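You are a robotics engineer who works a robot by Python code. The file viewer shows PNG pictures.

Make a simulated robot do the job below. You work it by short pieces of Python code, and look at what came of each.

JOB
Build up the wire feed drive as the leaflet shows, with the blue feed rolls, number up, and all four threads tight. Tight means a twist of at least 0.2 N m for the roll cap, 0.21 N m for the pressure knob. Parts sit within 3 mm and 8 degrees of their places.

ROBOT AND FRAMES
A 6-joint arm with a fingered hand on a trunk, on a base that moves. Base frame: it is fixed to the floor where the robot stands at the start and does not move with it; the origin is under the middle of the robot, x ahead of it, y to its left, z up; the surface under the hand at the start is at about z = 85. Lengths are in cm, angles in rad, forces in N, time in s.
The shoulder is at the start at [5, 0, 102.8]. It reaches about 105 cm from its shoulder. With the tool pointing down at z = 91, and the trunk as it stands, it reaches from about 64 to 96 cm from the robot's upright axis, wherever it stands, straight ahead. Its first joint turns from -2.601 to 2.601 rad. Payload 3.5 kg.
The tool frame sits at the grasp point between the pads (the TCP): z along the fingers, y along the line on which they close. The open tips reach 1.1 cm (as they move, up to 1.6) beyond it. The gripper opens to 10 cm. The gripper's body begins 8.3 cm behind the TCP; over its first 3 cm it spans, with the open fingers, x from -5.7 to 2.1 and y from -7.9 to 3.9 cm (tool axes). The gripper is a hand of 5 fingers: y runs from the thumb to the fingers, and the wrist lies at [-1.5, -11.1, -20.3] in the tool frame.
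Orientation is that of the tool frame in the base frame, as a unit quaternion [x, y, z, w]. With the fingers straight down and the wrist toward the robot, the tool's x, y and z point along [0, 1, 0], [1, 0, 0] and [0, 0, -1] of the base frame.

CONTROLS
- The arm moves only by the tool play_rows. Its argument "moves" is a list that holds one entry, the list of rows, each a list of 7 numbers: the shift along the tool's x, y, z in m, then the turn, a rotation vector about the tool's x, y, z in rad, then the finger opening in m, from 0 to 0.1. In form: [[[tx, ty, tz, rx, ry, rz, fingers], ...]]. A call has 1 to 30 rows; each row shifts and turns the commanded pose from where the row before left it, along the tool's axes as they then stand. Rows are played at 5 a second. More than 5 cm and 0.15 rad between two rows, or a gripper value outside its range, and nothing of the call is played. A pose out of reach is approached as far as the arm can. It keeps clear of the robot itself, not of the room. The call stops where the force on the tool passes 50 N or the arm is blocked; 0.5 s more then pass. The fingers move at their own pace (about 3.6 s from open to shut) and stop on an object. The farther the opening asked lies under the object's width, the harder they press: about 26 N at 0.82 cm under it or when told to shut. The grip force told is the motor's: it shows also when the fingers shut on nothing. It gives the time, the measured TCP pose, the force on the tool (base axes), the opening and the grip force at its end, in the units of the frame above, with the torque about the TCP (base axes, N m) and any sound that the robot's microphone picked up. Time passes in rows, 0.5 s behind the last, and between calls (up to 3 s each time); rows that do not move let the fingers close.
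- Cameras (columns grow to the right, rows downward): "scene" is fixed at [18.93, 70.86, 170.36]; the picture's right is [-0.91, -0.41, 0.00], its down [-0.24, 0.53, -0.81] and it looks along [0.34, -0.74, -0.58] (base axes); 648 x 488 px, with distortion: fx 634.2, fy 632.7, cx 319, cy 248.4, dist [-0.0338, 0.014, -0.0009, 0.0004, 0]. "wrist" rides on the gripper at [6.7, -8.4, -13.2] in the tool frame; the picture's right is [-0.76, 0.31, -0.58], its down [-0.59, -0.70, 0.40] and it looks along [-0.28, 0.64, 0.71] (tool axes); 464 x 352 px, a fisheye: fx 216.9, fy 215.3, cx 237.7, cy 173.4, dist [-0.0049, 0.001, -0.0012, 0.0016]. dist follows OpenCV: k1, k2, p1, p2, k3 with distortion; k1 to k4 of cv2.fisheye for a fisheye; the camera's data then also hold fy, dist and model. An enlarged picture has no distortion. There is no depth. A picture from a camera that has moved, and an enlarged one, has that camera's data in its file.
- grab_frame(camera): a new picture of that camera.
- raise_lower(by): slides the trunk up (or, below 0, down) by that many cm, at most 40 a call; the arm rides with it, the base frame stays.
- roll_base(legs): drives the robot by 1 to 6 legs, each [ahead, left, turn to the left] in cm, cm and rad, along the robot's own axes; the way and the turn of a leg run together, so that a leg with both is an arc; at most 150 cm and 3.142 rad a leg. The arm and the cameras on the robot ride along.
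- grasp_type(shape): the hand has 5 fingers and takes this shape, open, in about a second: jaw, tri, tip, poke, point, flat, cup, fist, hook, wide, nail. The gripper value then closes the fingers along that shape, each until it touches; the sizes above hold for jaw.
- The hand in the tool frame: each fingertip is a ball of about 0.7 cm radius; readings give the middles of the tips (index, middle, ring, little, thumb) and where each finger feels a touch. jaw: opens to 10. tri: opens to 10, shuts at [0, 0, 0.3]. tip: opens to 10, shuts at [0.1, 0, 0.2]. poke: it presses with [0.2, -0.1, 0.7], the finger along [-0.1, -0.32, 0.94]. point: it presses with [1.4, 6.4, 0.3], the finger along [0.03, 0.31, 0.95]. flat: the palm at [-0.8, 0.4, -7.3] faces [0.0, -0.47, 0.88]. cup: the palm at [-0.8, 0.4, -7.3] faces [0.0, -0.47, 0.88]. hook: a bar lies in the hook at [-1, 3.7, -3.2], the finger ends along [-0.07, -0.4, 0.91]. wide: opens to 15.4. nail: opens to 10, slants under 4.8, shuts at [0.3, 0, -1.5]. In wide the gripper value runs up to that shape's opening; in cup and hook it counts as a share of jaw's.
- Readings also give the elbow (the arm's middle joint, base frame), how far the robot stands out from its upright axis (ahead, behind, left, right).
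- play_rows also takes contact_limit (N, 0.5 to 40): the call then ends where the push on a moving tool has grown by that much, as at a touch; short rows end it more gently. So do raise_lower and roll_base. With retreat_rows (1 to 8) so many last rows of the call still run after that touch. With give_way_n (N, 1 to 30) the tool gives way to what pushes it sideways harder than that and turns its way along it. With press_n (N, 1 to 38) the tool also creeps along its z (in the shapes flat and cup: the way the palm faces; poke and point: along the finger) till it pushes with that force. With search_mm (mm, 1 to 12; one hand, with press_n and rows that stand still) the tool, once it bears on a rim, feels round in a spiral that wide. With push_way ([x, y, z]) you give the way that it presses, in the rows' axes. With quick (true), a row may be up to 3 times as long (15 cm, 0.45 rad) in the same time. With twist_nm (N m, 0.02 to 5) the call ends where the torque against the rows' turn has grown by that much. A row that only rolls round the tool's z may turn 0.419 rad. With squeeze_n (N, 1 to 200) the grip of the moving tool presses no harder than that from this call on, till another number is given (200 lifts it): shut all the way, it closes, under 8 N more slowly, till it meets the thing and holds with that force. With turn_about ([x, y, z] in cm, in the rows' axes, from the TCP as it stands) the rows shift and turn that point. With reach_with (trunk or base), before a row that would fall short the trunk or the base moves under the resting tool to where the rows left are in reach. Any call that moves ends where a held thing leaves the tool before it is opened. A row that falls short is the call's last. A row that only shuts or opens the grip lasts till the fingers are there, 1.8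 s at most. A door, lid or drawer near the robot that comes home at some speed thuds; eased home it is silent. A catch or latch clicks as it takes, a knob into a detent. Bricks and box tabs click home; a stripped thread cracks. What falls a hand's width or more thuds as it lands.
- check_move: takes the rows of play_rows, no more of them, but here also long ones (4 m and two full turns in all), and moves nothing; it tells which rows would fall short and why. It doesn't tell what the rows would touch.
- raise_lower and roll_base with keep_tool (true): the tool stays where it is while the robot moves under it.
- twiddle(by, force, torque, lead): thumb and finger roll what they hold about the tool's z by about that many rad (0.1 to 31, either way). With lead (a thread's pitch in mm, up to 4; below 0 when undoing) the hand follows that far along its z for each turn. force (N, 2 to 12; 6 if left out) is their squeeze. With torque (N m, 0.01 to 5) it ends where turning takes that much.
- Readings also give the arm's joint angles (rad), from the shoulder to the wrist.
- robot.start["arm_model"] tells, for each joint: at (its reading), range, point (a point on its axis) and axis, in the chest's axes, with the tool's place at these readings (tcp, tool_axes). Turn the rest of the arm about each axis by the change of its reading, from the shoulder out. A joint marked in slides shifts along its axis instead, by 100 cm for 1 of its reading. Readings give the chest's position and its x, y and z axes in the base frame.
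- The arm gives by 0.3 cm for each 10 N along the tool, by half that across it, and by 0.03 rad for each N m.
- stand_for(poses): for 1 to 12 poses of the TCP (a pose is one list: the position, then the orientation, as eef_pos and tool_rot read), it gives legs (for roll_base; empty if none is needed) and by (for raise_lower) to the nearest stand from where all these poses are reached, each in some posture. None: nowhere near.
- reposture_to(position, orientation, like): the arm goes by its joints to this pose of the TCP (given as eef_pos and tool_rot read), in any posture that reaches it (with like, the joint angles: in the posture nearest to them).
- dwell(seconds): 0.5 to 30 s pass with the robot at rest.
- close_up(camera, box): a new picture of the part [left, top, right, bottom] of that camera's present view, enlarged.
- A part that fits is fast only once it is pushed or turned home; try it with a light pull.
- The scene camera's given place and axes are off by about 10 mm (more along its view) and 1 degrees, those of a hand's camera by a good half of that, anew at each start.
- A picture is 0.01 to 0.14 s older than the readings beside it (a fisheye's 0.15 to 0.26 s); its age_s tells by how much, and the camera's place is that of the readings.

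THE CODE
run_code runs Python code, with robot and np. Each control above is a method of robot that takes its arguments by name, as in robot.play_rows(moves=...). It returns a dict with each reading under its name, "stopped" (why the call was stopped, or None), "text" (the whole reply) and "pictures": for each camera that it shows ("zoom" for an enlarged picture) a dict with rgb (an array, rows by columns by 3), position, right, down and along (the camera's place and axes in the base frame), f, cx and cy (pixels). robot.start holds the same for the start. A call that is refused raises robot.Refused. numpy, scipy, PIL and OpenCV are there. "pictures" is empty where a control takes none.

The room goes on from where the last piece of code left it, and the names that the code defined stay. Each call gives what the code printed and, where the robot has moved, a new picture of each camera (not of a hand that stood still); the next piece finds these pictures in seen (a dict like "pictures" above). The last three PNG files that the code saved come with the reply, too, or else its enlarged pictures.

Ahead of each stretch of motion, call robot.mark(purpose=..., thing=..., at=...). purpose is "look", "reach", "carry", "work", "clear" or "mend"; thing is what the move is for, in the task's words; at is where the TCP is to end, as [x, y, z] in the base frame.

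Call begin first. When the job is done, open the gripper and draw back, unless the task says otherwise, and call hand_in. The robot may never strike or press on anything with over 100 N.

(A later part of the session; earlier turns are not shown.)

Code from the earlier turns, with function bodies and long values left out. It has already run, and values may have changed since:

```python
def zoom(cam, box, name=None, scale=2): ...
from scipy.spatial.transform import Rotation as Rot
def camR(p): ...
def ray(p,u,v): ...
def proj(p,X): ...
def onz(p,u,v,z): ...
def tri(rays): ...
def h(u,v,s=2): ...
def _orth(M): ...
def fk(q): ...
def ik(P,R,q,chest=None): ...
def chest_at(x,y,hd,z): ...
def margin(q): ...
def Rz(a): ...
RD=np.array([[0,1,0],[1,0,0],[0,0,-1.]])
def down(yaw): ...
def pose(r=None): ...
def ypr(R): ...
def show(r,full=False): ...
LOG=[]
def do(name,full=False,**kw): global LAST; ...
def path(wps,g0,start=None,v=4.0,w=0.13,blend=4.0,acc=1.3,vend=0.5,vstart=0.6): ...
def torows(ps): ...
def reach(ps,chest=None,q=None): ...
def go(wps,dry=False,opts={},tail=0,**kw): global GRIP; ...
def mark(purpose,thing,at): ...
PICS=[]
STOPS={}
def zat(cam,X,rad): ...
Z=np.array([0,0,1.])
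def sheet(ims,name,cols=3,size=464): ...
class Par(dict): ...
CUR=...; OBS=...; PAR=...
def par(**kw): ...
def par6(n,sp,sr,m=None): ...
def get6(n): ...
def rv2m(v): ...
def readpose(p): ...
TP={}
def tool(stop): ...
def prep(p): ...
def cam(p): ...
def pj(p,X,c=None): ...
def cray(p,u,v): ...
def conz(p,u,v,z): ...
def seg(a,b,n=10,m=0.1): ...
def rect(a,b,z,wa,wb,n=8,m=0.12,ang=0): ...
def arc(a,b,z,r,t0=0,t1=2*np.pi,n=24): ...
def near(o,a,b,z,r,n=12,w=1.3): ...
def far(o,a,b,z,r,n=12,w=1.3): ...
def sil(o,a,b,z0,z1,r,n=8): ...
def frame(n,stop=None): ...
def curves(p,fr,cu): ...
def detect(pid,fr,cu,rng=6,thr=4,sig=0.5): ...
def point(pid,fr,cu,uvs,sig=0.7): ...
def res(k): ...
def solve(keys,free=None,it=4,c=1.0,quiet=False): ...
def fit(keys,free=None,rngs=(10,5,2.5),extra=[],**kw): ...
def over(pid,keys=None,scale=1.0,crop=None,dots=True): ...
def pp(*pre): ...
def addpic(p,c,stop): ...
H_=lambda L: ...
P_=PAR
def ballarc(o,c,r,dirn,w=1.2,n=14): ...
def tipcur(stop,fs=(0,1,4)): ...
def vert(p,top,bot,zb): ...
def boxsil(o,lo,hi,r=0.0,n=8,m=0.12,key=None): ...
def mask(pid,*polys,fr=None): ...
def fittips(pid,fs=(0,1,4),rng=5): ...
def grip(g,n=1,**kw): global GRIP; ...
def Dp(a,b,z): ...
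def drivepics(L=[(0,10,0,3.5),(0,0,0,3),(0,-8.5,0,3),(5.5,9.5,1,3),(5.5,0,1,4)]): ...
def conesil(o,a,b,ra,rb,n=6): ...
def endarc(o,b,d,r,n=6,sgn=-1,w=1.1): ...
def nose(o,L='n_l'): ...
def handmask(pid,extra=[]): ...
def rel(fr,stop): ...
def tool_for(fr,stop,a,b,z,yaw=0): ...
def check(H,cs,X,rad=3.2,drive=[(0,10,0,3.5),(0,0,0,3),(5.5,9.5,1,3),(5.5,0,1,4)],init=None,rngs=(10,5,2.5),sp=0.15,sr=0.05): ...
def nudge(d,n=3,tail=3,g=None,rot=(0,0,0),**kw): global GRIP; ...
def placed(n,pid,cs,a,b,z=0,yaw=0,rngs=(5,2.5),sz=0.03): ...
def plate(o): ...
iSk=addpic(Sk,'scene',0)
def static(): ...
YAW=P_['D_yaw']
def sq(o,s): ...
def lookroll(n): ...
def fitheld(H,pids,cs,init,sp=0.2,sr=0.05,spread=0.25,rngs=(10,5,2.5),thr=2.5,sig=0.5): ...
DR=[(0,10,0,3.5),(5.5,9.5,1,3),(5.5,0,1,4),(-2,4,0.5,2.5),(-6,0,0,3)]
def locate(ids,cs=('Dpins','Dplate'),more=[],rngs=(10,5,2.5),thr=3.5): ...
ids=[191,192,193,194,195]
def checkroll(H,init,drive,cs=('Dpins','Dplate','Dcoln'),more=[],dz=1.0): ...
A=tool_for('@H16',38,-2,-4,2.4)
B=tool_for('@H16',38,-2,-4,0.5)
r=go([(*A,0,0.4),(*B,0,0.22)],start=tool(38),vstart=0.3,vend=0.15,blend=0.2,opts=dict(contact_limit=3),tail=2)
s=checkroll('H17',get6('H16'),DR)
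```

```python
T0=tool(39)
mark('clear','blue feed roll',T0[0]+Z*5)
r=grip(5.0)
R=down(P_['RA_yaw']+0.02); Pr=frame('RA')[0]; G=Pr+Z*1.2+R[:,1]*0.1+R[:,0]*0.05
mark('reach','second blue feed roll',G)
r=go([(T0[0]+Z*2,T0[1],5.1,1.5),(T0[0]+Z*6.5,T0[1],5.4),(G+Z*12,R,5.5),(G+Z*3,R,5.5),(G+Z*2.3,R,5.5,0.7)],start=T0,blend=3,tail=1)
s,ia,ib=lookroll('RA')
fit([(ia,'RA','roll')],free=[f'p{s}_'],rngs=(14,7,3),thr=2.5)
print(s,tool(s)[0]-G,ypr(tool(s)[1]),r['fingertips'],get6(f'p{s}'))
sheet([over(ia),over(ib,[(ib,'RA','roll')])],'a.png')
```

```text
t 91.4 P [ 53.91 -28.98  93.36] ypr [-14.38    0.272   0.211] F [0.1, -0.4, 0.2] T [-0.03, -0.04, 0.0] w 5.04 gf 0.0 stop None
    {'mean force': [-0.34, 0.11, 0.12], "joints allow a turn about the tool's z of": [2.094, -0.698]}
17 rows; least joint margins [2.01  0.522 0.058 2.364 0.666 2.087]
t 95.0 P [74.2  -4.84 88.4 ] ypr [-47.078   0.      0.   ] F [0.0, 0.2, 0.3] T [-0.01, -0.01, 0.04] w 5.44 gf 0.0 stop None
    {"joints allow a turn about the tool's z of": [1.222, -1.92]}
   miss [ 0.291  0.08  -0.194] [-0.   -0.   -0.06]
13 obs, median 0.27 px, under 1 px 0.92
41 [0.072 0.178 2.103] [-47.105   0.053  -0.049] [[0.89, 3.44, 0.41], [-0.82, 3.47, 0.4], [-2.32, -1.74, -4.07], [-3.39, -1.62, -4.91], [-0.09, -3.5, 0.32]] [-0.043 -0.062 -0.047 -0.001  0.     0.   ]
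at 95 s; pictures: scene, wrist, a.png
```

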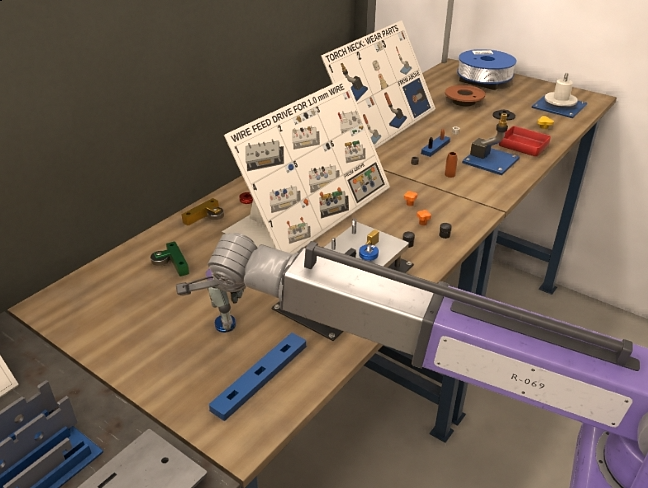

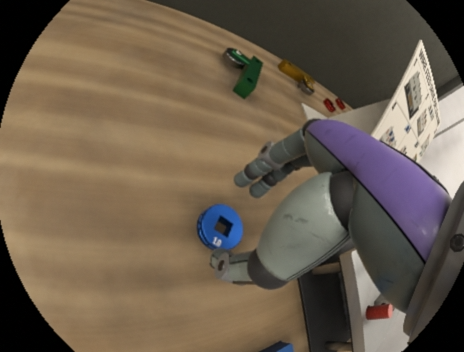

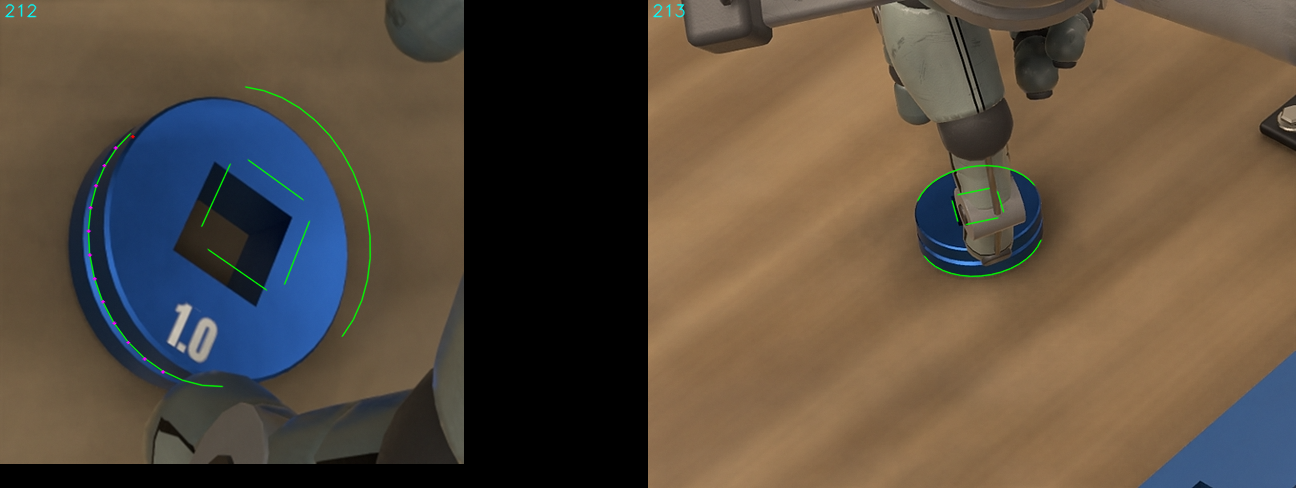

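```python
par6('p41',np.array([0.08,0.08,0.5]),0.0025,[0,0,0.5,0,0,0])
fit([(212,'RA','roll')],free=['p41_'],rngs=(10,7,3),thr=2.5); print(tool(41)[0]-G,get6('p41'))
for X,rad in [((94,-18,86),6),((101,-36,86),6),((100,-48,86),10)]: print(zat('wrist',X,rad)['id'])
sheet([over(212)]+[p['rgb'] for p in PICS[-2:]],'b.png')
T0=tool(41); T0[0][2]=88.5; OBS.pop((212,'RA','roll'))
assert np.linalg.norm((T0[0]-G)[:2])<0.4
r=go([(G-Z*0.05,R,5.0,0.6)],start=T0,vstart=0.5,vend=0.2,opts=dict(contact_limit=3)); print(r['fingertips'])
r=grip(0,squeeze_n=10); print(r['fingertips'])
s,ia,ib=lookroll('RA')
fitheld('H18',(ia,),('roll',),[-0.2,-0.05,-1.2,0,0,0]); print(s,tool(s)[0],get6('H18'))
sheet([over(ia),over(ib,None,2.5,(224,140,424,326))],'a.png')
```

```text
54 obs, median 0.19 px, under 1 px 0.93
[0.076 0.11  2.589] [-0.038 -0.13   0.438 -0.003 -0.     0.   ]
214
215
216
4 rows; least joint margins [2.533 0.749 0.136 2.359 0.765 2.071]
t 96.8 P [73.89 -5.02 86.16] ypr [-47.078   0.149  -0.065] F [0.9, -0.8, 0.5] T [0.0, 0.01, -0.01] w 5.16 gf 0.1 stop stopped in row 4: the force on the tool changed by as much as was asked; the commanded pose now lies on the row's line, as far along as the tool got
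    {'touch': [None, None, None, None, [0.48, -3.54, 1.17]], "joints allow a turn about the tool's z of": [1.396, -2.094], 'stopped in row 4': "the force on the tool changed by as much as was asked; the commanded pose now lies on the row's line, as far along as the tool got"}
   miss [-0.019 -0.1   -0.084] [ 0.065  0.149 -0.06 ]
[[0.84, 3.27, 0.37], [-0.89, 3.35, 0.4], [-2.46, -1.64, -4.04], [-3.39, -1.62, -4.91], [-0.01, -3.35, 0.32]]
t 98.5 P [73.88 -5.01 86.18] ypr [-47.078   0.149  -0.065] F [-0.1, 0.4, 0.1] T [0.01, 0.03, -0.01] w 3.03 gf 9.9 stop None
    {'mean force': [-0.16, -0.1, 0.99], 'touch': [[0.65, 1.47, 0.45], [-0.82, 1.66, 0.54], None, None, [0.04, -2.27, 0.32]], "joints allow a turn about the tool's z of": [1.396, -2.094]}
[[0.83, 1.99, 0.39], [-0.88, 1.92, 0.4], [-2.41, -1.78, -4.59], [-3.25, -1.65, -5.57], [-0.04, -2.73, 0.32]]
45 obs, median 0.12 px, under 1 px 0.93
43 [73.831 -5.025 86.361] [-0.279  0.068 -1.18  -0.001  0.003 -0.025]
at 99 s; pictures: scene, wrist, b.png, a.png
```

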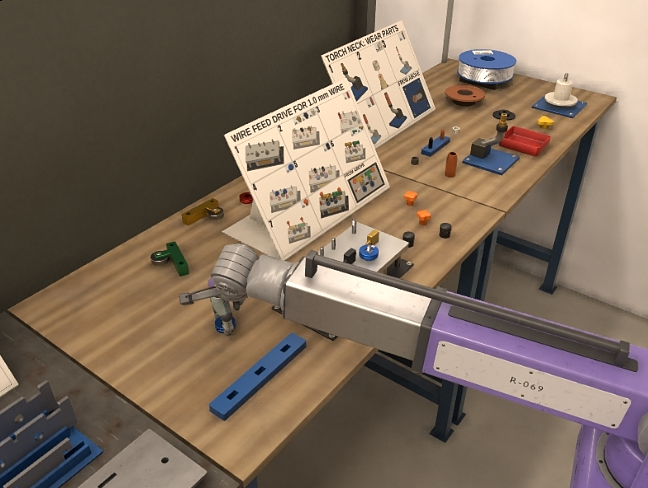

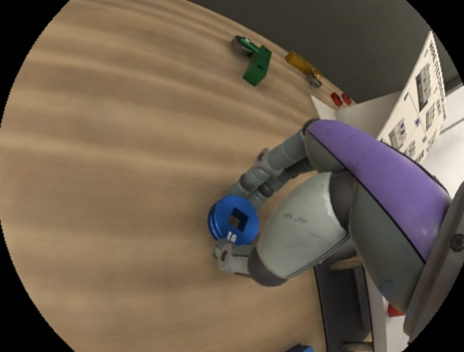

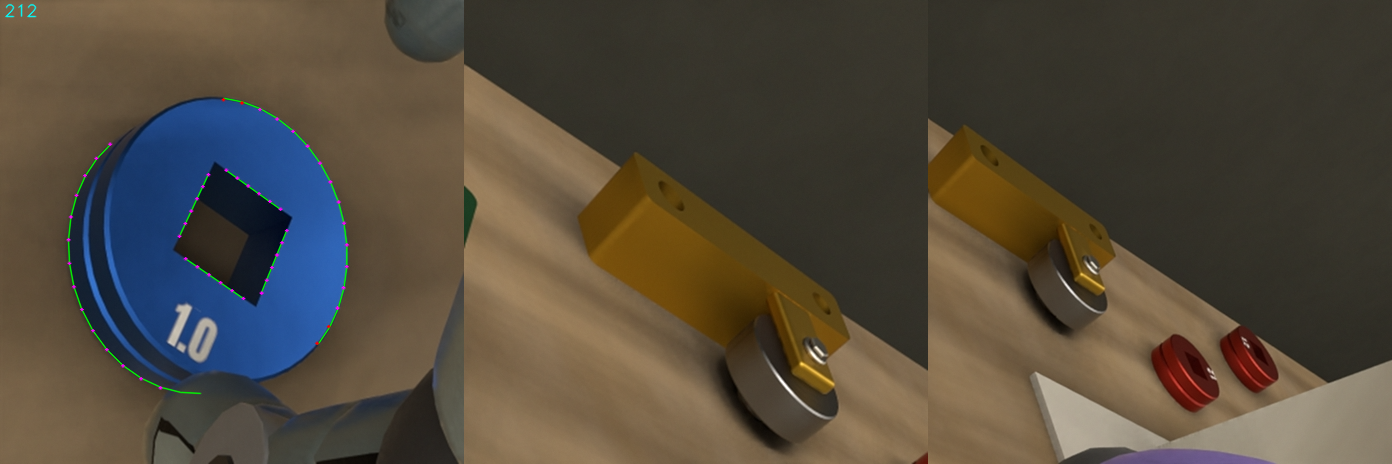

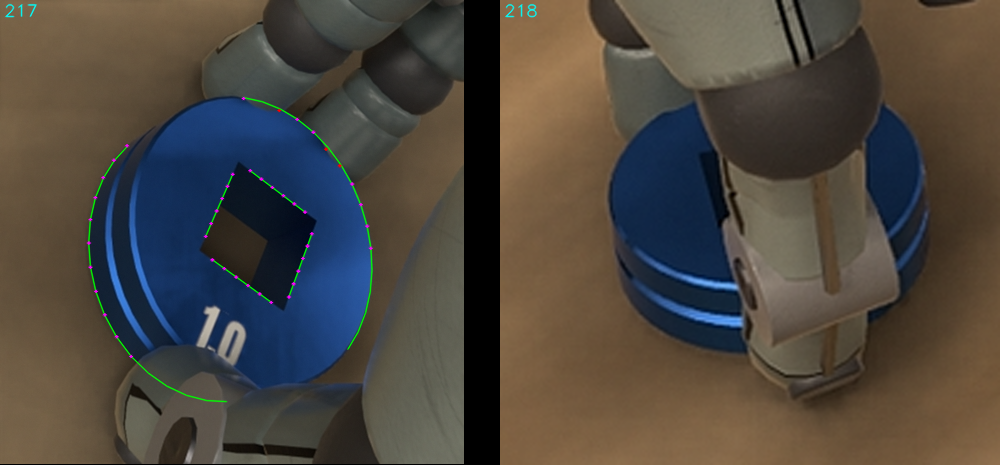

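```python
for X,rad in [((94,-18,86),6),((101,-36,86),6),((100,-48,86),10),((87,-31,110),8)]: print(zat('wrist',X,rad)['id'])
T0=tool(43); T0[0][2]=86.3
R=down(YAW-P_['H18_5']); E=Dp(-2,4,3.4)-R@RD.T@get6('H18')[:3]
mark('carry','second blue feed roll',E-Z*2.8)
r=go([(T0[0]+Z*1.5,T0[1],0,1.0),(T0[0]+Z*13.5,down(-0.65),0),(E+Z*3.6,R,0),(E,R,0)],start=T0,vstart=0.3,blend=3.5,tail=3)
print(r['fingertips'])
DR2=[(5.5,9.5,1,3),(-5,13,0,3),(6,13,0,3),(-6,3,0,3),(-6,-6,0,3)]
s=checkroll('H19',get6('H18'),DR2,cs=('Dpins','Dplate'))
```

```text
219
220
221
222
17 rows; least joint margins [2.144 0.519 0.046 2.36  0.716 2.072]
t 102.1 P [ 55.68 -21.42  95.99] ypr [-11.284   0.161  -0.016] F [-0.3, -0.1, -0.6] T [-0.01, -0.01, 0.01] w 2.97 gf 9.9 stop None
    {'mean force': [-0.04, -0.09, -1.23], 'touch': [[0.84, 1.57, 0.43], [-0.69, 1.47, 0.45], None, None, [0.04, -2.29, 0.21]], "joints allow a turn about the tool's z of": [1.92, -0.873]}
   miss [ 0.094 -0.077 -0.178] [0.016 0.161 0.114]
[[0.83, 1.99, 0.39], [-0.88, 1.92, 0.4], [-2.3, -1.92, -5.5], [-3.23, -1.73, -6.3], [0.06, -2.82, 0.25]]
91 obs, median 0.10 px, under 1 px 0.89
   tool 44 [ 55.637 -21.395  96.031] [-11.323   0.056  -0.061] off prior [-0.022 -0.002 -0.    -0.001 -0.001  0.   ]
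92 obs, median 0.16 px, under 1 px 0.98
44 held [-0.301  0.141 -1.215  0.035 -0.005 -0.042] rel [-1.963  4.03   3.227] [-0.913 -0.165  1.925]
at 102 s; pictures: scene, wrist, a.png
```

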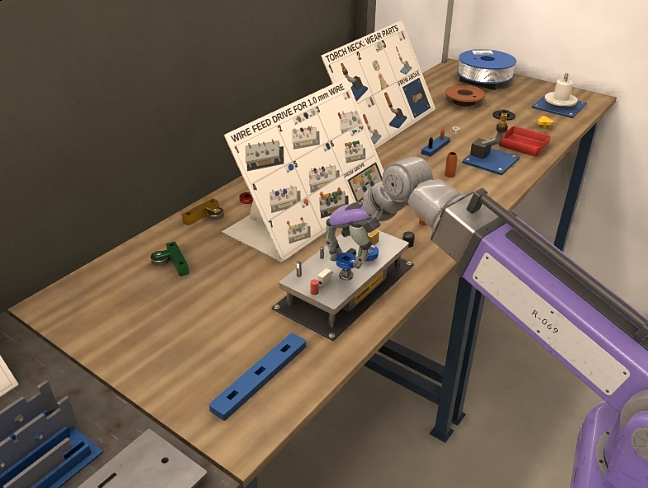

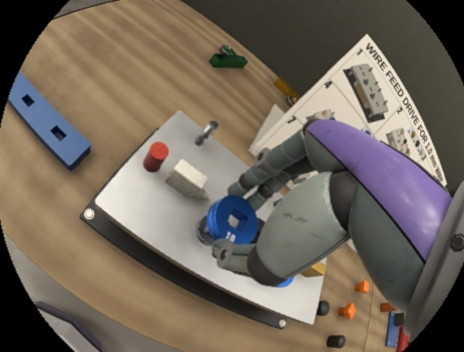

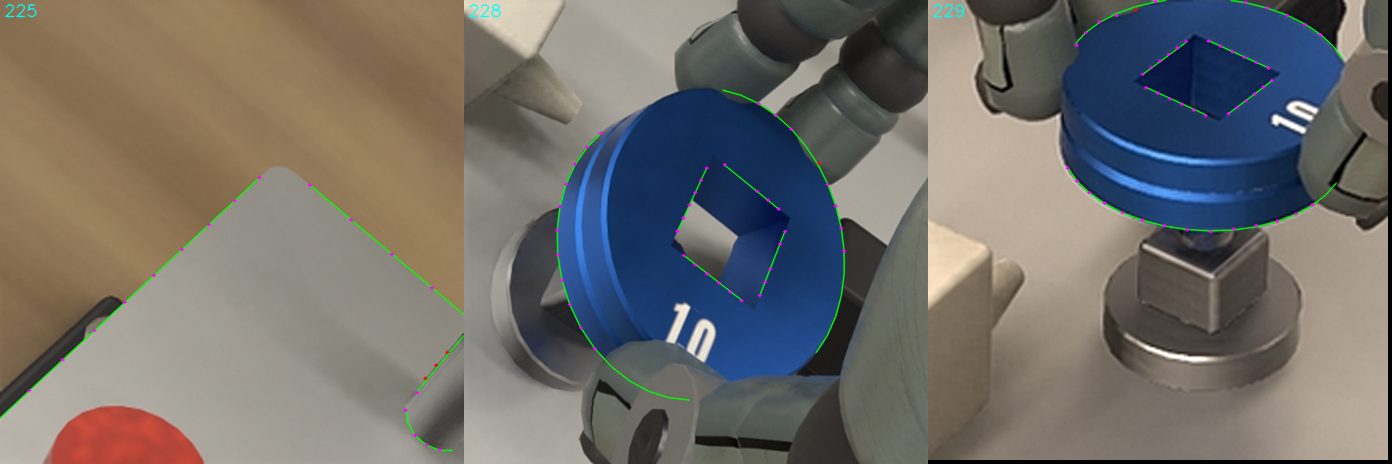

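```python
A=tool_for('@H19',44,-2,4,2.3); B=tool_for('@H19',44,-2,4,0.5)
mark('carry','second blue feed roll',B[0])
r=go([(*A,0,0.4),(*B,0,0.22)],start=tool(44),vstart=0.3,vend=0.15,blend=0.2,opts=dict(contact_limit=3),tail=2); print(r['fingertips'])
s=checkroll('H20',get6('H19'),DR2,cs=('Dpins','Dplate'))
CP=[]
for X in [(49.8,-45.3,87),(43.2,-52,87),(49.1,-54.8,87),(54.6,-61.8,87)]:
    CP.append((zat('wrist',X,3)['id'],zat('scene',X,4)['id']))
print(CP); sheet([PICS[a]['rgb'] for a,b in CP],'b.png',cols=4)
```

```text
14 rows; least joint margins [2.145 0.579 0.04  2.72  0.807 2.749]
t 105.1 P [ 55.82 -21.24  93.36] ypr [-10.558   0.467  -1.996] F [-0.4, 0.0, -0.9] T [0.01, -0.01, -0.01] w 2.97 gf 10.0 stop None
    {'mean force': [-0.39, -0.18, -0.75], 'touch': [[0.86, 1.52, 0.38], [-0.7, 1.53, 0.33], None, None, [-0.01, -2.34, 0.29]], "joints allow a turn about the tool's z of": [2.094, -0.873]}
   miss [0.21  0.133 0.054] [ 0.012  0.166 -0.14 ]
[[0.83, 1.99, 0.39], [-0.88, 1.92, 0.4], [-2.3, -1.92, -5.5], [-3.23, -1.73, -6.3], [0.01, -2.79, 0.35]]
96 obs, median 0.07 px, under 1 px 0.95
   tool 45 [ 55.643 -21.329  93.505] [-10.54    0.411  -1.936] off prior [-0.127 -0.038  0.012  0.001 -0.001  0.   ]
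89 obs, median 0.19 px, under 1 px 0.93
45 held [-0.32   0.124 -1.201  0.031 -0.005 -0.034] rel [-1.999  4.035  0.715] [ 0.346  0.148 -0.152]
[(237, 238), (239, 240), (241, 242), (243, 244)]
at 105 s; pictures: scene, wrist, a.png, b.png
```

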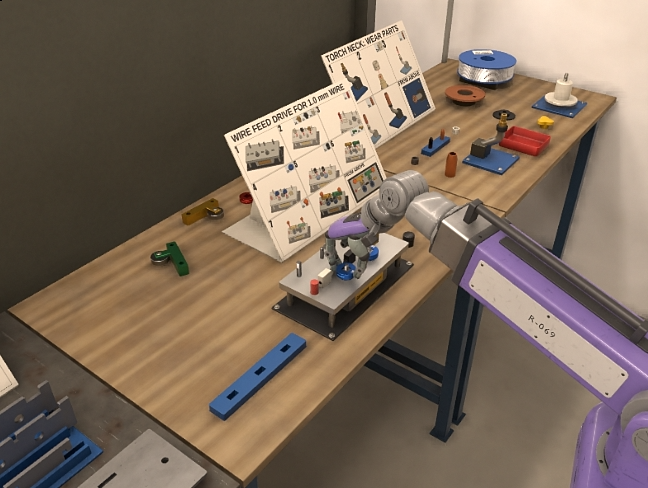

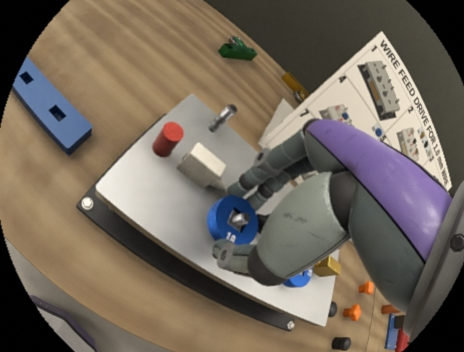

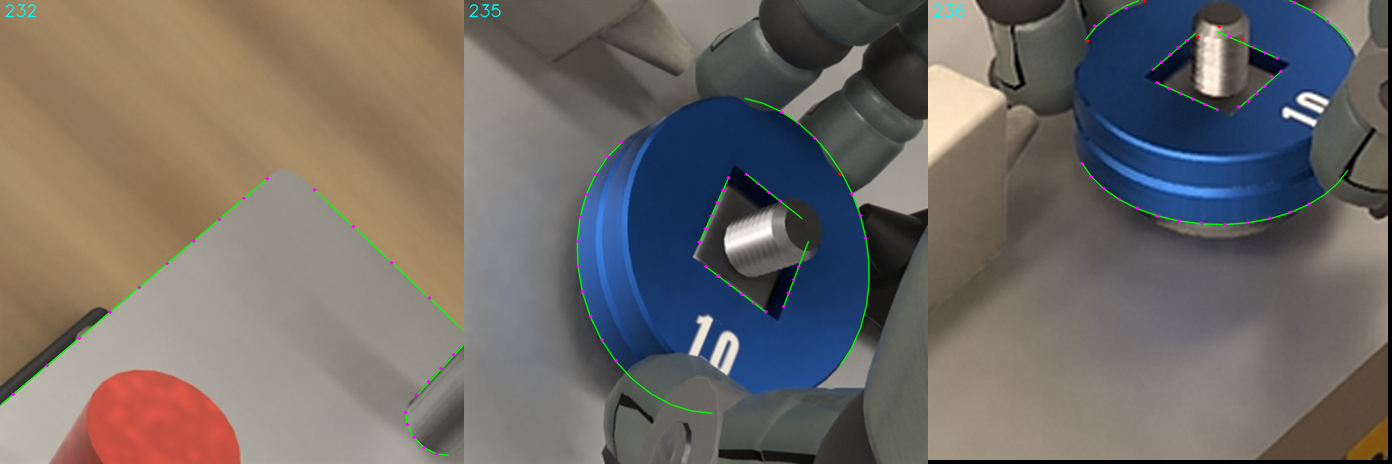

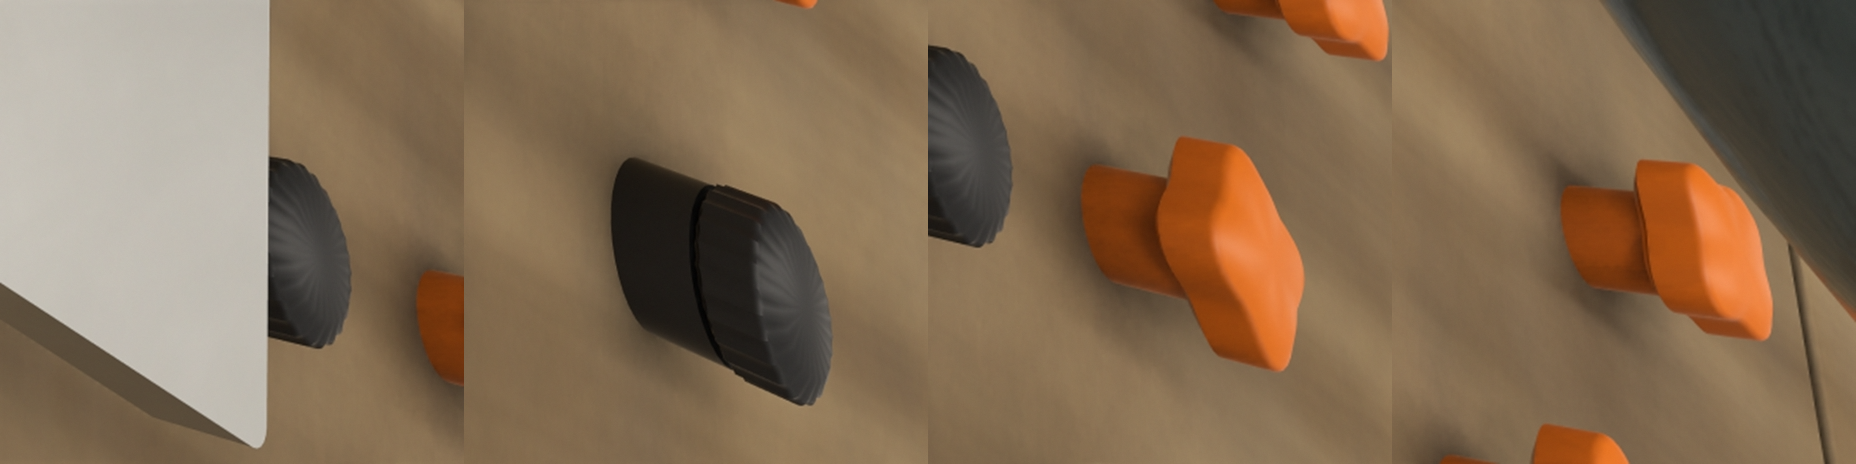

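```python
par(c_r0=(1.3,0.1),c_r1=(1.4,0.1),c_h0=(1.65,0.2),c_h1=(2.9,0.2))
CUR['cap']=lambda o:sil(o,0,0,0.15,P_['c_h0']-0.5,P_['c_r0'],8)+sil(o,0,0,P_['c_h0']+0.2,P_['c_h1']-0.15,P_['c_r1'],8)+[near(o,0,0,0,P_['c_r0'],14),far(o,0,0,P_['c_h1'],P_['c_r1']-0.02,14)]
for n,(ua,ub) in dict(C1=((390,662),(311,256)),C2=((839,555),(363,573))).items():
    X=conz(PICS[iSk],*h(*ua),P_['table']+3.1); par(**{n+'_x':(X[0],1),n+'_y':(X[1],1),n+'_yaw':(0,0)})
fit([(12,'C2','cap')],free=['C2','c_']); fit([(10,'C1','cap')],free=['C1'])
CK=[(12,'C2','cap'),(239,'C2','cap'),(10,'C1','cap')]
fit(CK,free=['C1','C2','c_']); pp('C1','C2','c_')
sheet([over(10,None,2.3,(224,150,424,350)),over(12,None,2.3,(224,150,424,350)),over(239)],'a.png')
T0=tool(45)
mark('clear','second blue feed roll',T0[0]+Z*5)
r=nudge(-Z*0.14,n=1,tail=0)
r=grip(5.0)
R=down(YAW); Pc=frame('C1')[0]; G=Pc+Z*2.55
mark('reach','roll cap',G)
T0[0][2]-=0.14
r=go([(T0[0]+Z*2,T0[1],5.1,1.5),(T0[0]+Z*6,R,5.5),(G+Z*11.5,R,6),(G+Z*5,R,6)],start=T0,blend=3)
r=do('grasp_type',shape='tip'); print(r['fingertips']); GRIP=r['grip_width']
```

```text
60 obs, median 0.06 px, under 1 px 1.00
47 obs, median 0.11 px, under 1 px 1.00
164 obs, median 0.24 px, under 1 px 0.87
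c_r0=1.272  c_r1=1.348  c_h0=1.651(0.200)  c_h1=2.668  C1_x=49.986  C1_y=-45.721  C1_yaw=0.000  C2_x=43.313  C2_y=-52.749  C2_yaw=0.000
t 105.6 P [ 55.67 -21.36  93.23] ypr [-10.557   0.393  -1.908] F [-0.3, 0.1, 1.8] T [0.0, -0.02, -0.04] w 2.97 gf 10.5 stop None
    {'touch': [[0.82, 1.54, 0.39], [-0.78, 1.46, 0.39], None, None, [0.03, -2.2, 0.24]], "joints allow a turn about the tool's z of": [2.094, -0.873]}
t 107.1 P [ 55.67 -21.36  93.19] ypr [-10.557   0.393  -1.908] F [0.8, -0.1, -0.4] T [0.0, 0.02, -0.01] w 4.97 gf 0.1 stop None
    {'mean force': [0.12, 0.16, 0.46], "joints allow a turn about the tool's z of": [2.094, -0.873]}
13 rows; least joint margins [1.733 0.522 0.04  2.485 0.714 2.354]
t 110.7 P [ 49.99 -45.71  92.48] ypr [-12.591  -0.161   0.018] F [0.1, 0.2, 0.4] T [0.05, -0.01, 0.0] w 5.99 gf 0.1 stop None
    {"joints allow a turn about the tool's z of": [2.443, -0.524]}
   miss [ 0.004  0.011 -0.164] [-0.018 -0.161  0.224]
t 111.6 P [ 50.   -45.68  92.49] ypr [-12.591  -0.161   0.018] F [-0.8, -0.5, 0.0] T [0.01, -0.01, -0.01] w 9.89 gf 0.0 stop None
[[0.1, 5.5, -0.07], [-0.86, -0.83, -2.56], [-2.35, -1.66, -4.08], [-3.35, -1.59, -4.93], [0.02, -5.78, 0.43]]
at 112 s; pictures: scene, wrist, a.png
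```

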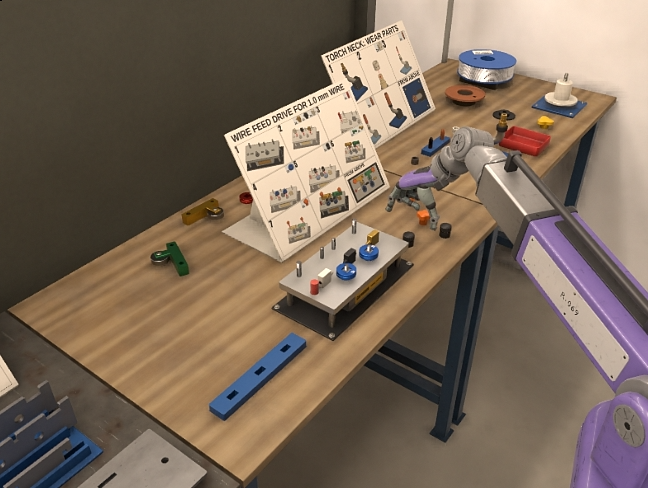

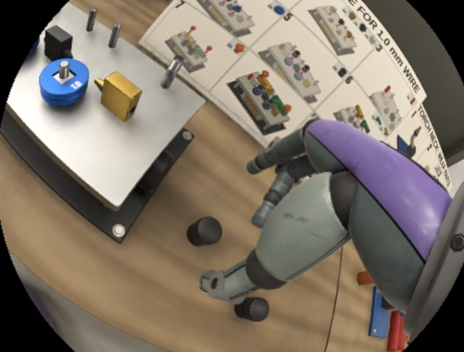

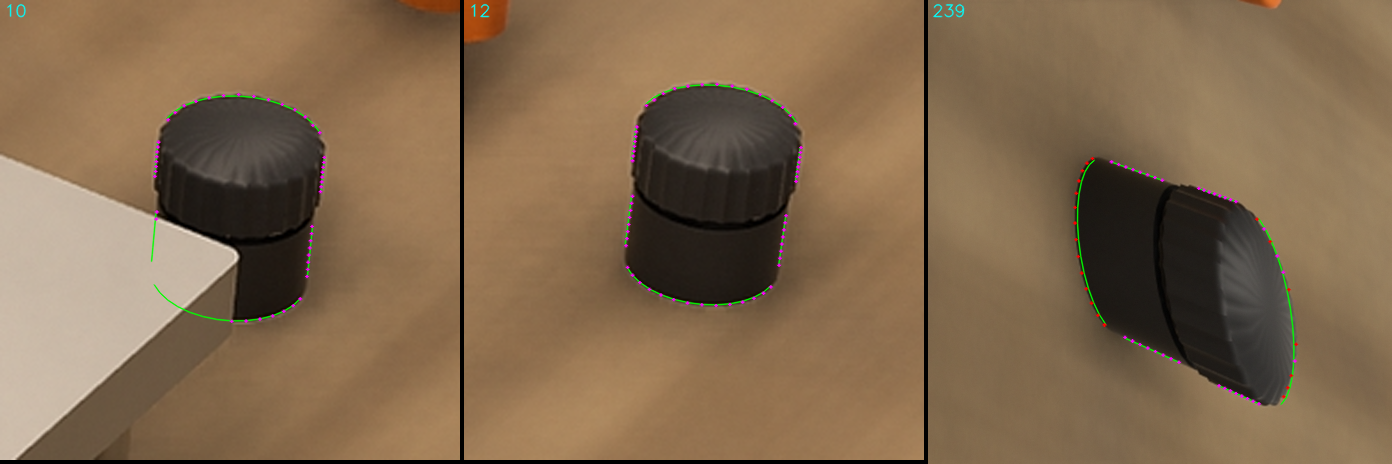

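```python
s=len(LOG); a=zat('wrist',Pc+Z*1.4,2.8)['id']; b=zat('wrist',frame('C2')[0]+Z*1.4,2.8)['id']; ids=drivepics([(5.5,-9.5,1,3),(-5,-13,0,3),(5.5,0,1,4),(-2,-4,1.5,3)])
locate(ids[:3])
for i in (a,b): handmask(i)
fit([(a,'C1','cap'),(10,'C1','cap')],free=['C1']); fit([(b,'C2','cap'),(12,'C2','cap')],free=['C2']); pp('C1','C2')
c=zat('scene',Dp(-2,0,1),4)['id']
placed('PR2',[c,ids[3]],('roll',),-2,-4,0.6); placed('PR1',c,('roll',),-2,4,0.6)
sheet([over(a),over(ids[3]),over(c)],'b.png')
Pc=frame('C1')[0]; R=down(YAW); G=Pc+Z*2.42+R[:,1]*0.06-R[:,0]*0.04
r=go([(G+Z*1.5,R,4.6,0.45),(G,R,3.7,0.5)],start=tool(s),vstart=0.3,vend=0.15,tail=3); print(r['fingertips'])
s=len(LOG); a=zat('wrist',Pc+Z*1.6,3)['id']; b=zat('scene',Pc+Z*1.6,4)['id']; handmask(a); ids=drivepics([(5.5,-9.5,1,3),(-5,-13,0,3)])
locate([a]+ids,more=[('C1','cap')]); print(R.T@(tool(s)[0]-G))
sheet([over(a),over(b,None,2.3,(224,150,424,350))],'a.png')
```

```text
119 obs, median 0.07 px, under 1 px 0.94
   tool 49 [ 49.984 -45.69   92.576] [-12.634  -0.18    0.007] off prior [-0.012 -0.016 -0.012 -0.    -0.    -0.001]
95 obs, median 0.24 px, under 1 px 0.91
86 obs, median 0.22 px, under 1 px 0.94
C1_x=49.980  C1_y=-45.715  C1_yaw=0.000  C2_x=43.303  C2_y=-52.729  C2_yaw=0.000
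110 obs, median 0.14 px, under 1 px 0.94
PR2 [-1.976 -3.991  0.591] [-0.196 -0.005  0.019]
56 obs, median 0.12 px, under 1 px 0.95
PR1 [-1.993  3.993  0.603] [0.52  0.227 0.044]
15 rows; least joint margins [1.734 0.674 0.128 2.472 0.802 2.321]
t 115.0 P [ 50.08 -45.64  87.33] ypr [-12.591  -0.161   0.018] F [-1.6, -0.2, 0.3] T [0.02, -0.02, 0.01] w 3.67 gf 0.0 stop None
    {'mean force': [-0.2, -0.15, -0.29], "joints allow a turn about the tool's z of": [2.443, -0.698]}
   miss [ 0.05   0.127 -0.184] [-0.018 -0.161  0.224]
[[-0.04, 2.5, 0.4], [-0.93, -1.18, -3.21], [-2.35, -1.66, -4.08], [-3.35, -1.59, -4.93], [-0.03, -2.76, 0.29]]
83 obs, median 0.18 px, under 1 px 0.88
   tool 50 [ 50.127 -45.758  87.519] [-12.663  -0.209  -0.006] off prior [ 0.023 -0.025  0.044 -0.001 -0.001 -0.   ]
[ 0.031  0.092 -0.005]
at 115 s; pictures: scene, wrist, b.png, a.png
```

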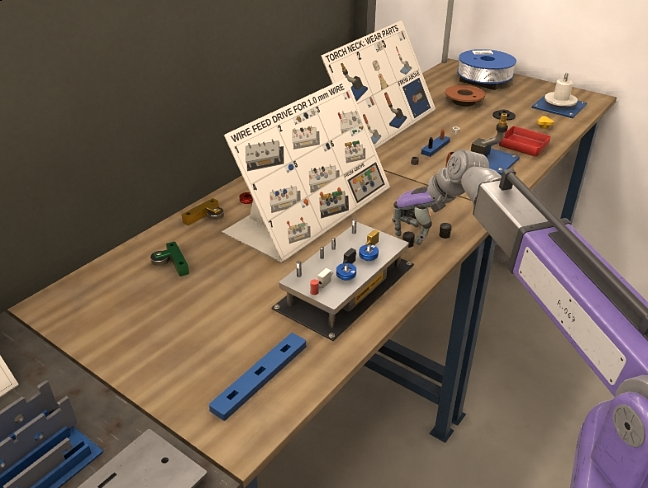

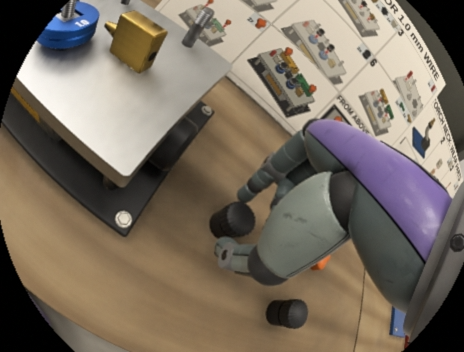

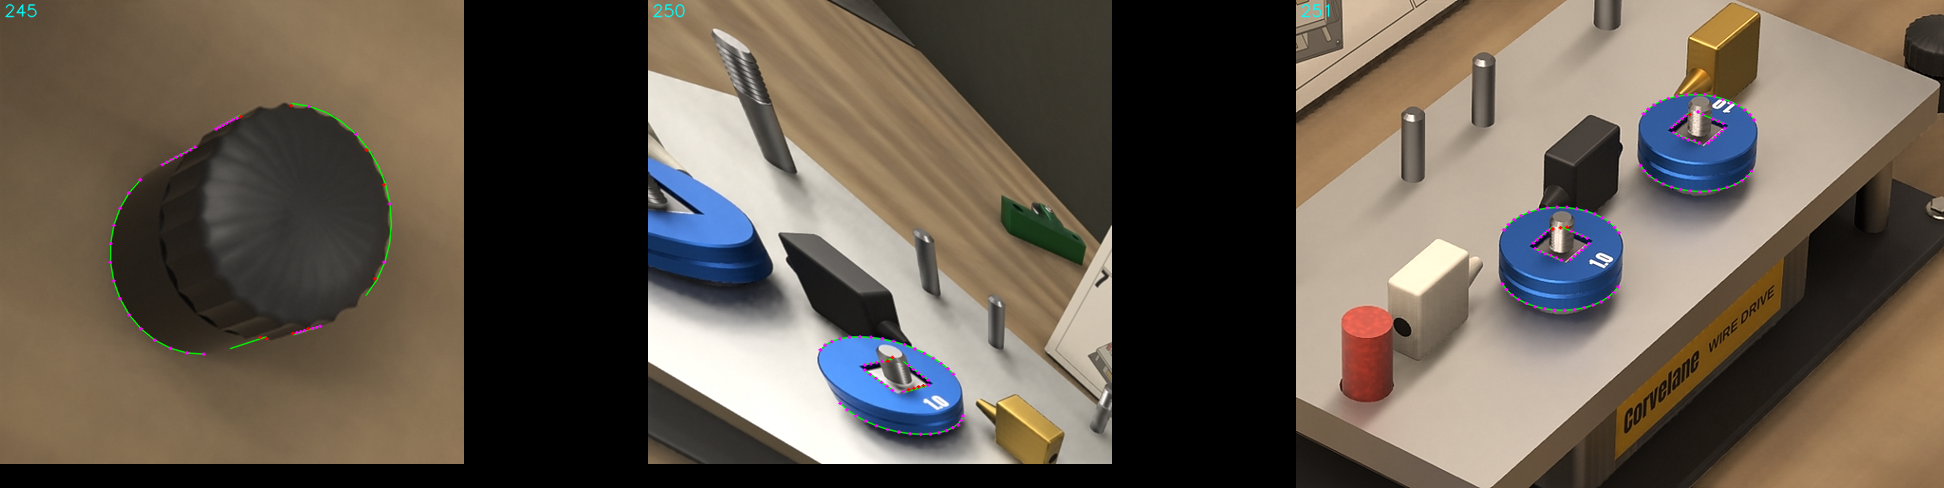

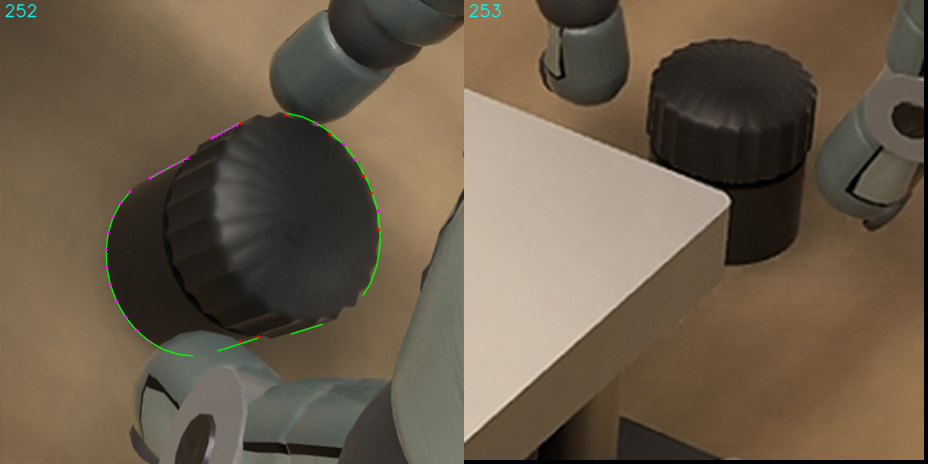

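```python
T0=tool(50)
r=grip(0,squeeze_n=8); print(r['fingertips'])
assert r['grip_force']>3 and r['grip_width']>1.5
a=zat('wrist',Pc+Z*1.6,3)['id']; handmask(a)
SR=np.array([0.06,0.06,0])
fitheld('H21',(a,),('cap',),[-0.1,0,-2.42,0,0,0],sr=SR); print(get6('H21'))
E=Dp(-2,-4,3.5)-R@RD.T@get6('H21')[:3]
mark('carry','roll cap',E-Z*1)
r=go([(T0[0]+Z*1.5,R,0,1.0),(T0[0]+Z*13.5,R,0),(E+Z*3,R,0),(E,R,0)],start=T0,vstart=0.3,blend=3.5,tail=3)
print(r['fingertips'])
def checkheld(H,init,cs,drive,more=[],dz=1.0,sr=SR,dcs=('Dpins','Dplate'),rad=3.2,sp=0.2):
    s=len(LOG); ids=drivepics(drive)
    for i in ids: handmask(i,[(np.array([0,0,0.2]),1.9),(np.array([0,0,1.8]),1.6),(np.array([0,2.2,0]),1.0),(np.array([0,2.8,-2]),1.2)])
    locate(ids,cs=dcs,more=more)
    X=pose()[0]-Z*dz; a=zat('wrist',X,rad); b=zat('scene',X,4); handmask(a['id']); handmask(b['id'])
    fitheld(H,(a['id'],b['id']),cs,init,thr=2,sr=sr,sp=sp); print(s,'held',get6(H),'rel',*rel('@'+H,s))
    sheet([over(ids[0]),over(a['id']),over(b['id'],None,2.3,(224,150,424,350))],'a.png'); return s
DC=[(5.5,0,1,4),(5.5,9.5,1,3),(-2,4,1.5,3),(-6,0,0,3),(-5,13,0,3)]
s=checkheld('H22',get6('H21'),('cap',),DC,more=[('PR1','roll')],dz=1.5)
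```

```text
t 116.6 P [ 50.08 -45.64  87.33] ypr [-12.591  -0.161   0.018] F [0.2, 0.0, -0.2] T [0.03, 0.01, 0.0] w 2.12 gf 7.7 stop None
    {'mean force': [-0.16, -0.04, -0.03], 'touch': [[0.1, 1.14, 0.36], None, None, None, [0.06, -1.37, 0.29]], "joints allow a turn about the tool's z of": [2.443, -0.698]}
[[-0.02, 1.75, 0.36], [-0.9, -1.5, -3.89], [-2.24, -1.79, -4.69], [-3.25, -1.81, -5.49], [0.03, -1.91, 0.26]]
36 obs, median 0.16 px, under 1 px 0.83
[ 0.009  0.048 -2.455  0.008  0.004  0.   ]
15 rows; least joint margins [1.735 0.511 0.066 2.469 0.687 2.318]
t 119.7 P [ 53.68 -29.24  97.54] ypr [-13.235   0.251   0.052] F [0.1, 0.8, -0.5] T [-0.03, -0.01, -0.01] w 2.12 gf 7.9 stop None
    {'mean force': [0.07, -0.04, -0.06], 'touch': [[0.12, 1.22, 0.31], None, None, None, [0.03, -1.37, 0.28]], "joints allow a turn about the tool's z of": [2.094, -0.698]}
   miss [ 0.148 -0.175 -0.003] [ 0.108  0.232 -0.42 ]
[[0.02, 1.73, 0.25], [-0.75, -1.5, -4.87], [-2.3, -1.96, -5.55], [-3.09, -1.69, -6.21], [0.03, -1.91, 0.26]]
154 obs, median 0.21 px, under 1 px 0.92
   tool 52 [ 53.579 -29.162  97.607] [-13.253   0.187   0.108] off prior [-0.053  0.051  0.046  0.    -0.001 -0.   ]
80 obs, median 0.18 px, under 1 px 0.93
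52 held [-0.083  0.051 -2.401  0.01  -0.003  0.   ] rel [-2.032 -4.075  3.618] [-0.439  0.014  0.667]
at 120 s; pictures: scene, wrist, a.png
```

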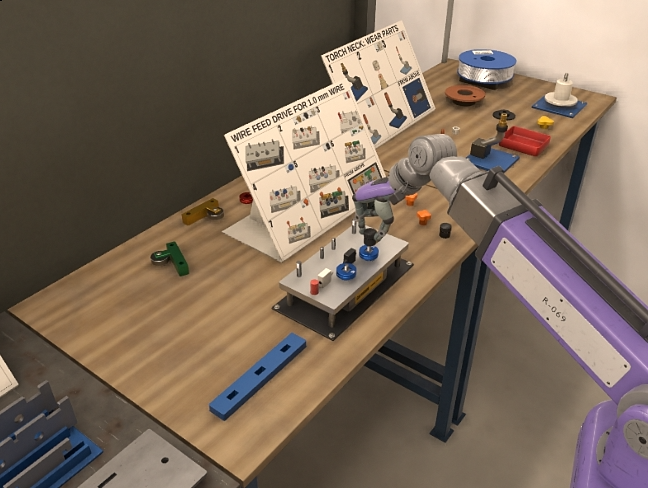

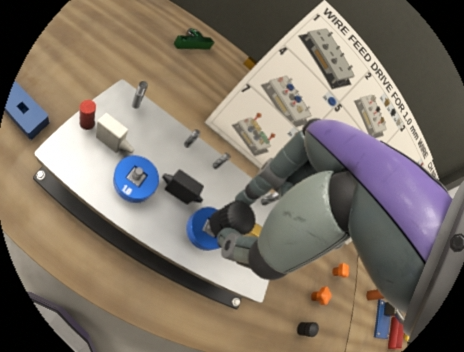

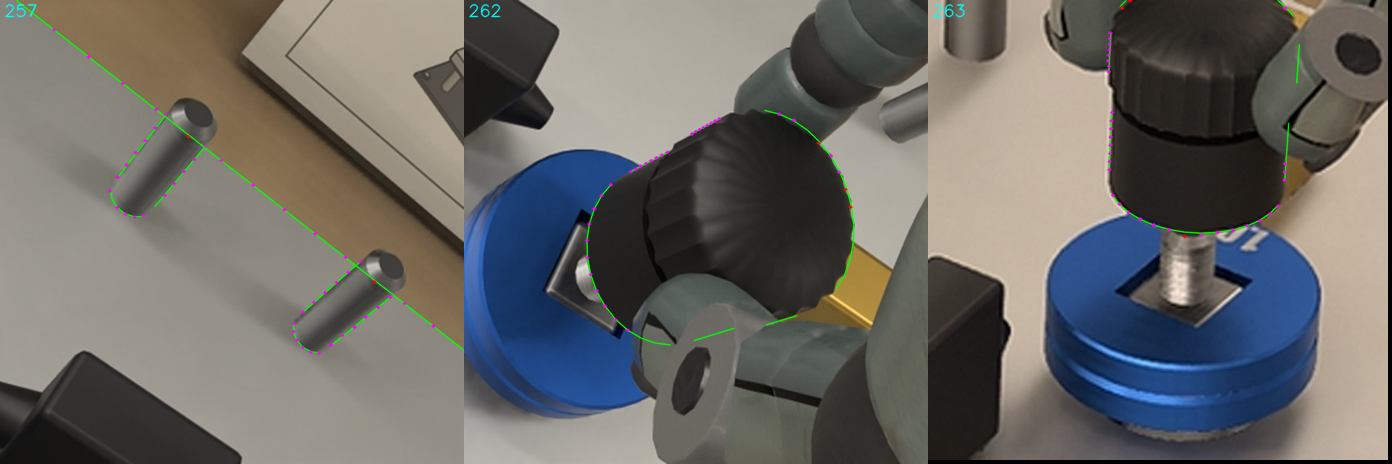

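```python
A=tool_for('@H22',52,-2,-4,3.1); B=tool_for('@H22',52,-2,-4,1.8)
mark('carry','roll cap',B[0]+Z*0.5)
r=go([(*A,0,0.25),(*B,0,0.15)],start=tool(52),vstart=0.2,vend=0.15,blend=0.1,opts=dict(contact_limit=2.5),tail=2); print(r['fingertips'])
s=checkheld('H23',get6('H22'),('cap',),DC,more=[('PR1','roll')],dz=1.3)
```

```text
13 rows; least joint margins [2.001 0.558 0.062 2.651 0.765 2.65 ]
t 122.4 P [ 53.8  -29.01  96.17] ypr [-12.664   0.268  -0.519] F [0.0, 0.2, 0.1] T [0.05, 0.01, 0.03] w 2.11 gf 8.4 stop stopped in row 11: the force on the tool changed by as much as was asked; the commanded pose now lies on the row's line, as far along as the tool got
    {'touch': [[0.14, 1.18, 0.45], None, None, None, [-0.05, -1.38, 0.33]], "joints allow a turn about the tool's z of": [2.094, -0.698], 'stopped in row 11': "the force on the tool changed by as much as was asked; the commanded pose now lies on the row's line, as far along as the tool got"}
   miss [0.167 0.058 0.381] [0.06  0.084 0.152]
[[0.02, 1.73, 0.25], [-0.75, -1.5, -4.87], [-2.3, -1.96, -5.55], [-3.09, -1.69, -6.21], [0.03, -1.91, 0.26]]
154 obs, median 0.26 px, under 1 px 0.94
   tool 53 [ 53.625 -29.045  96.202] [-12.77    0.341  -0.629] off prior [-0.025 -0.043  0.014 -0.001  0.    -0.001]
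79 obs, median 0.17 px, under 1 px 0.92
53 held [-0.064  0.042 -2.475  0.019  0.002  0.   ] rel [-2.001 -3.993  2.139] [0.045 0.476 0.438]
at 122 s; pictures: scene, wrist, a.png
```

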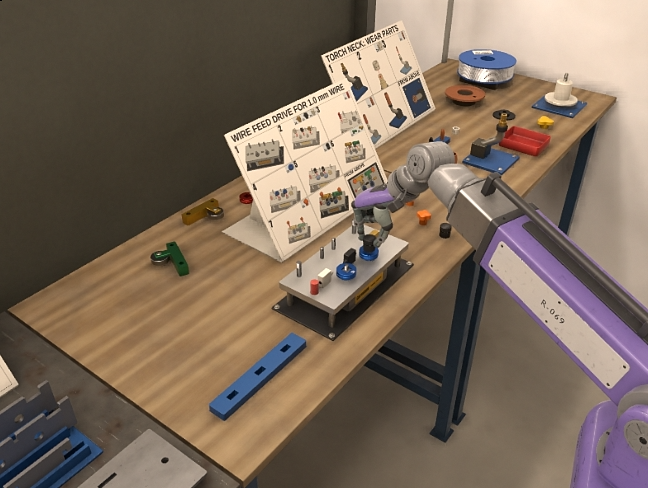

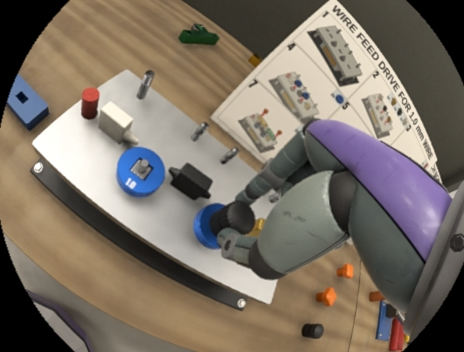

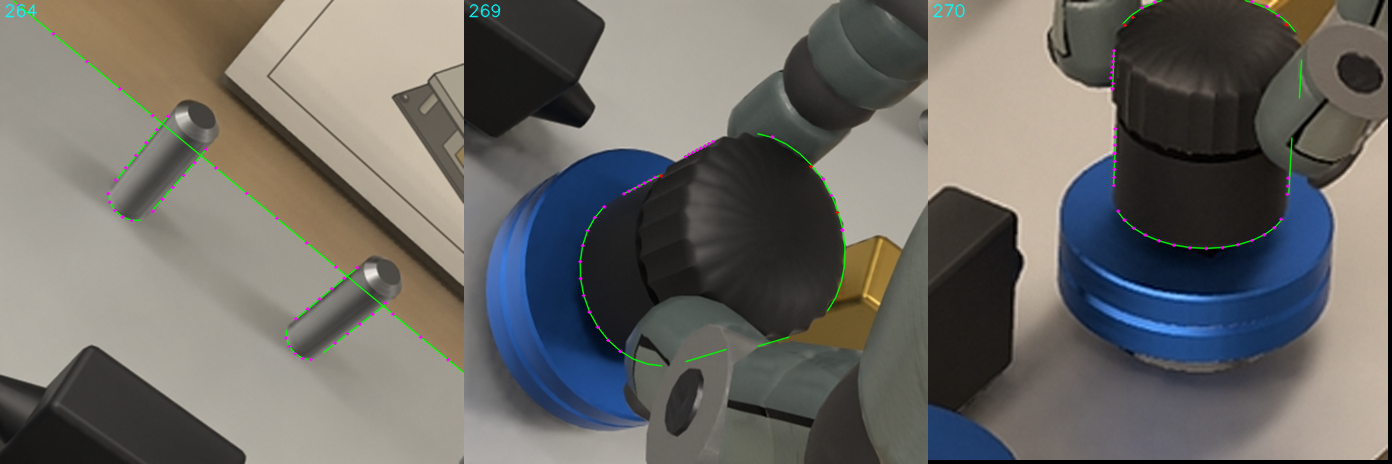

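```python
mark('work','roll cap',B[0])
r=do('twiddle',by=6.3,force=7,torque=0.25,lead=1.25,full=True); GRIP=r['grip_width']
s=checkheld('H24',get6('H23'),('cap',),DC,more=[('PR1','roll')],dz=1.3)
```

```text
time_s: 144.8
eef_pos: [53.85, -28.96, 95.92]
tool_rot: [0.781, 0.625, -0.005, 0.001]
wrist_force: [-0.1, 0.1, 0.7]
wrist_torque: [0.01, -0.01, 0.01]
grip_width: 2.21
grip_force: 0.1
shape: tip
fingertips: [[0.81, 1.97, 0.33], [-0.92, -1.3, -3.73], [-2.23, -1.76, -4.54], [-3.29, -1.6, -5.34], [-0.86, -2.06, 0.35]]
joint angles: [0.557, 1.822, 0.0, 0.063, 0.202, -1.215, -0.349]
elbow: [34.29, -22.81, 114.23]
trunk travel left (down, up): [-52.3, 18.7]
robot x, y, heading: [-7.02, -0.08, -0.002]
stands out: [64.9, 32.8, 31.0, 35.5]
chest position: [-6.93, -0.04, 102.78]
chest axes: [[1.0, -0.0001, -0.0005], [0.0001, 1.0, 0.0], [0.0005, 0.0, 1.0]]
fingers rolled: 6.336
strokes: 11
150 obs, median 0.23 px, under 1 px 0.93
   tool 54 [ 53.606 -29.035  96.026] [-12.771   0.344  -0.607] off prior [-0.108 -0.041  0.018 -0.001  0.    -0.001]
95 obs, median 0.17 px, under 1 px 0.93
54 held [-0.054  0.039 -2.461  0.012 -0.005  0.   ] rel [-2.013 -3.989  1.977] [0.045 0.044 0.064]
at 145 s; pictures: scene, wrist, a.png
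```

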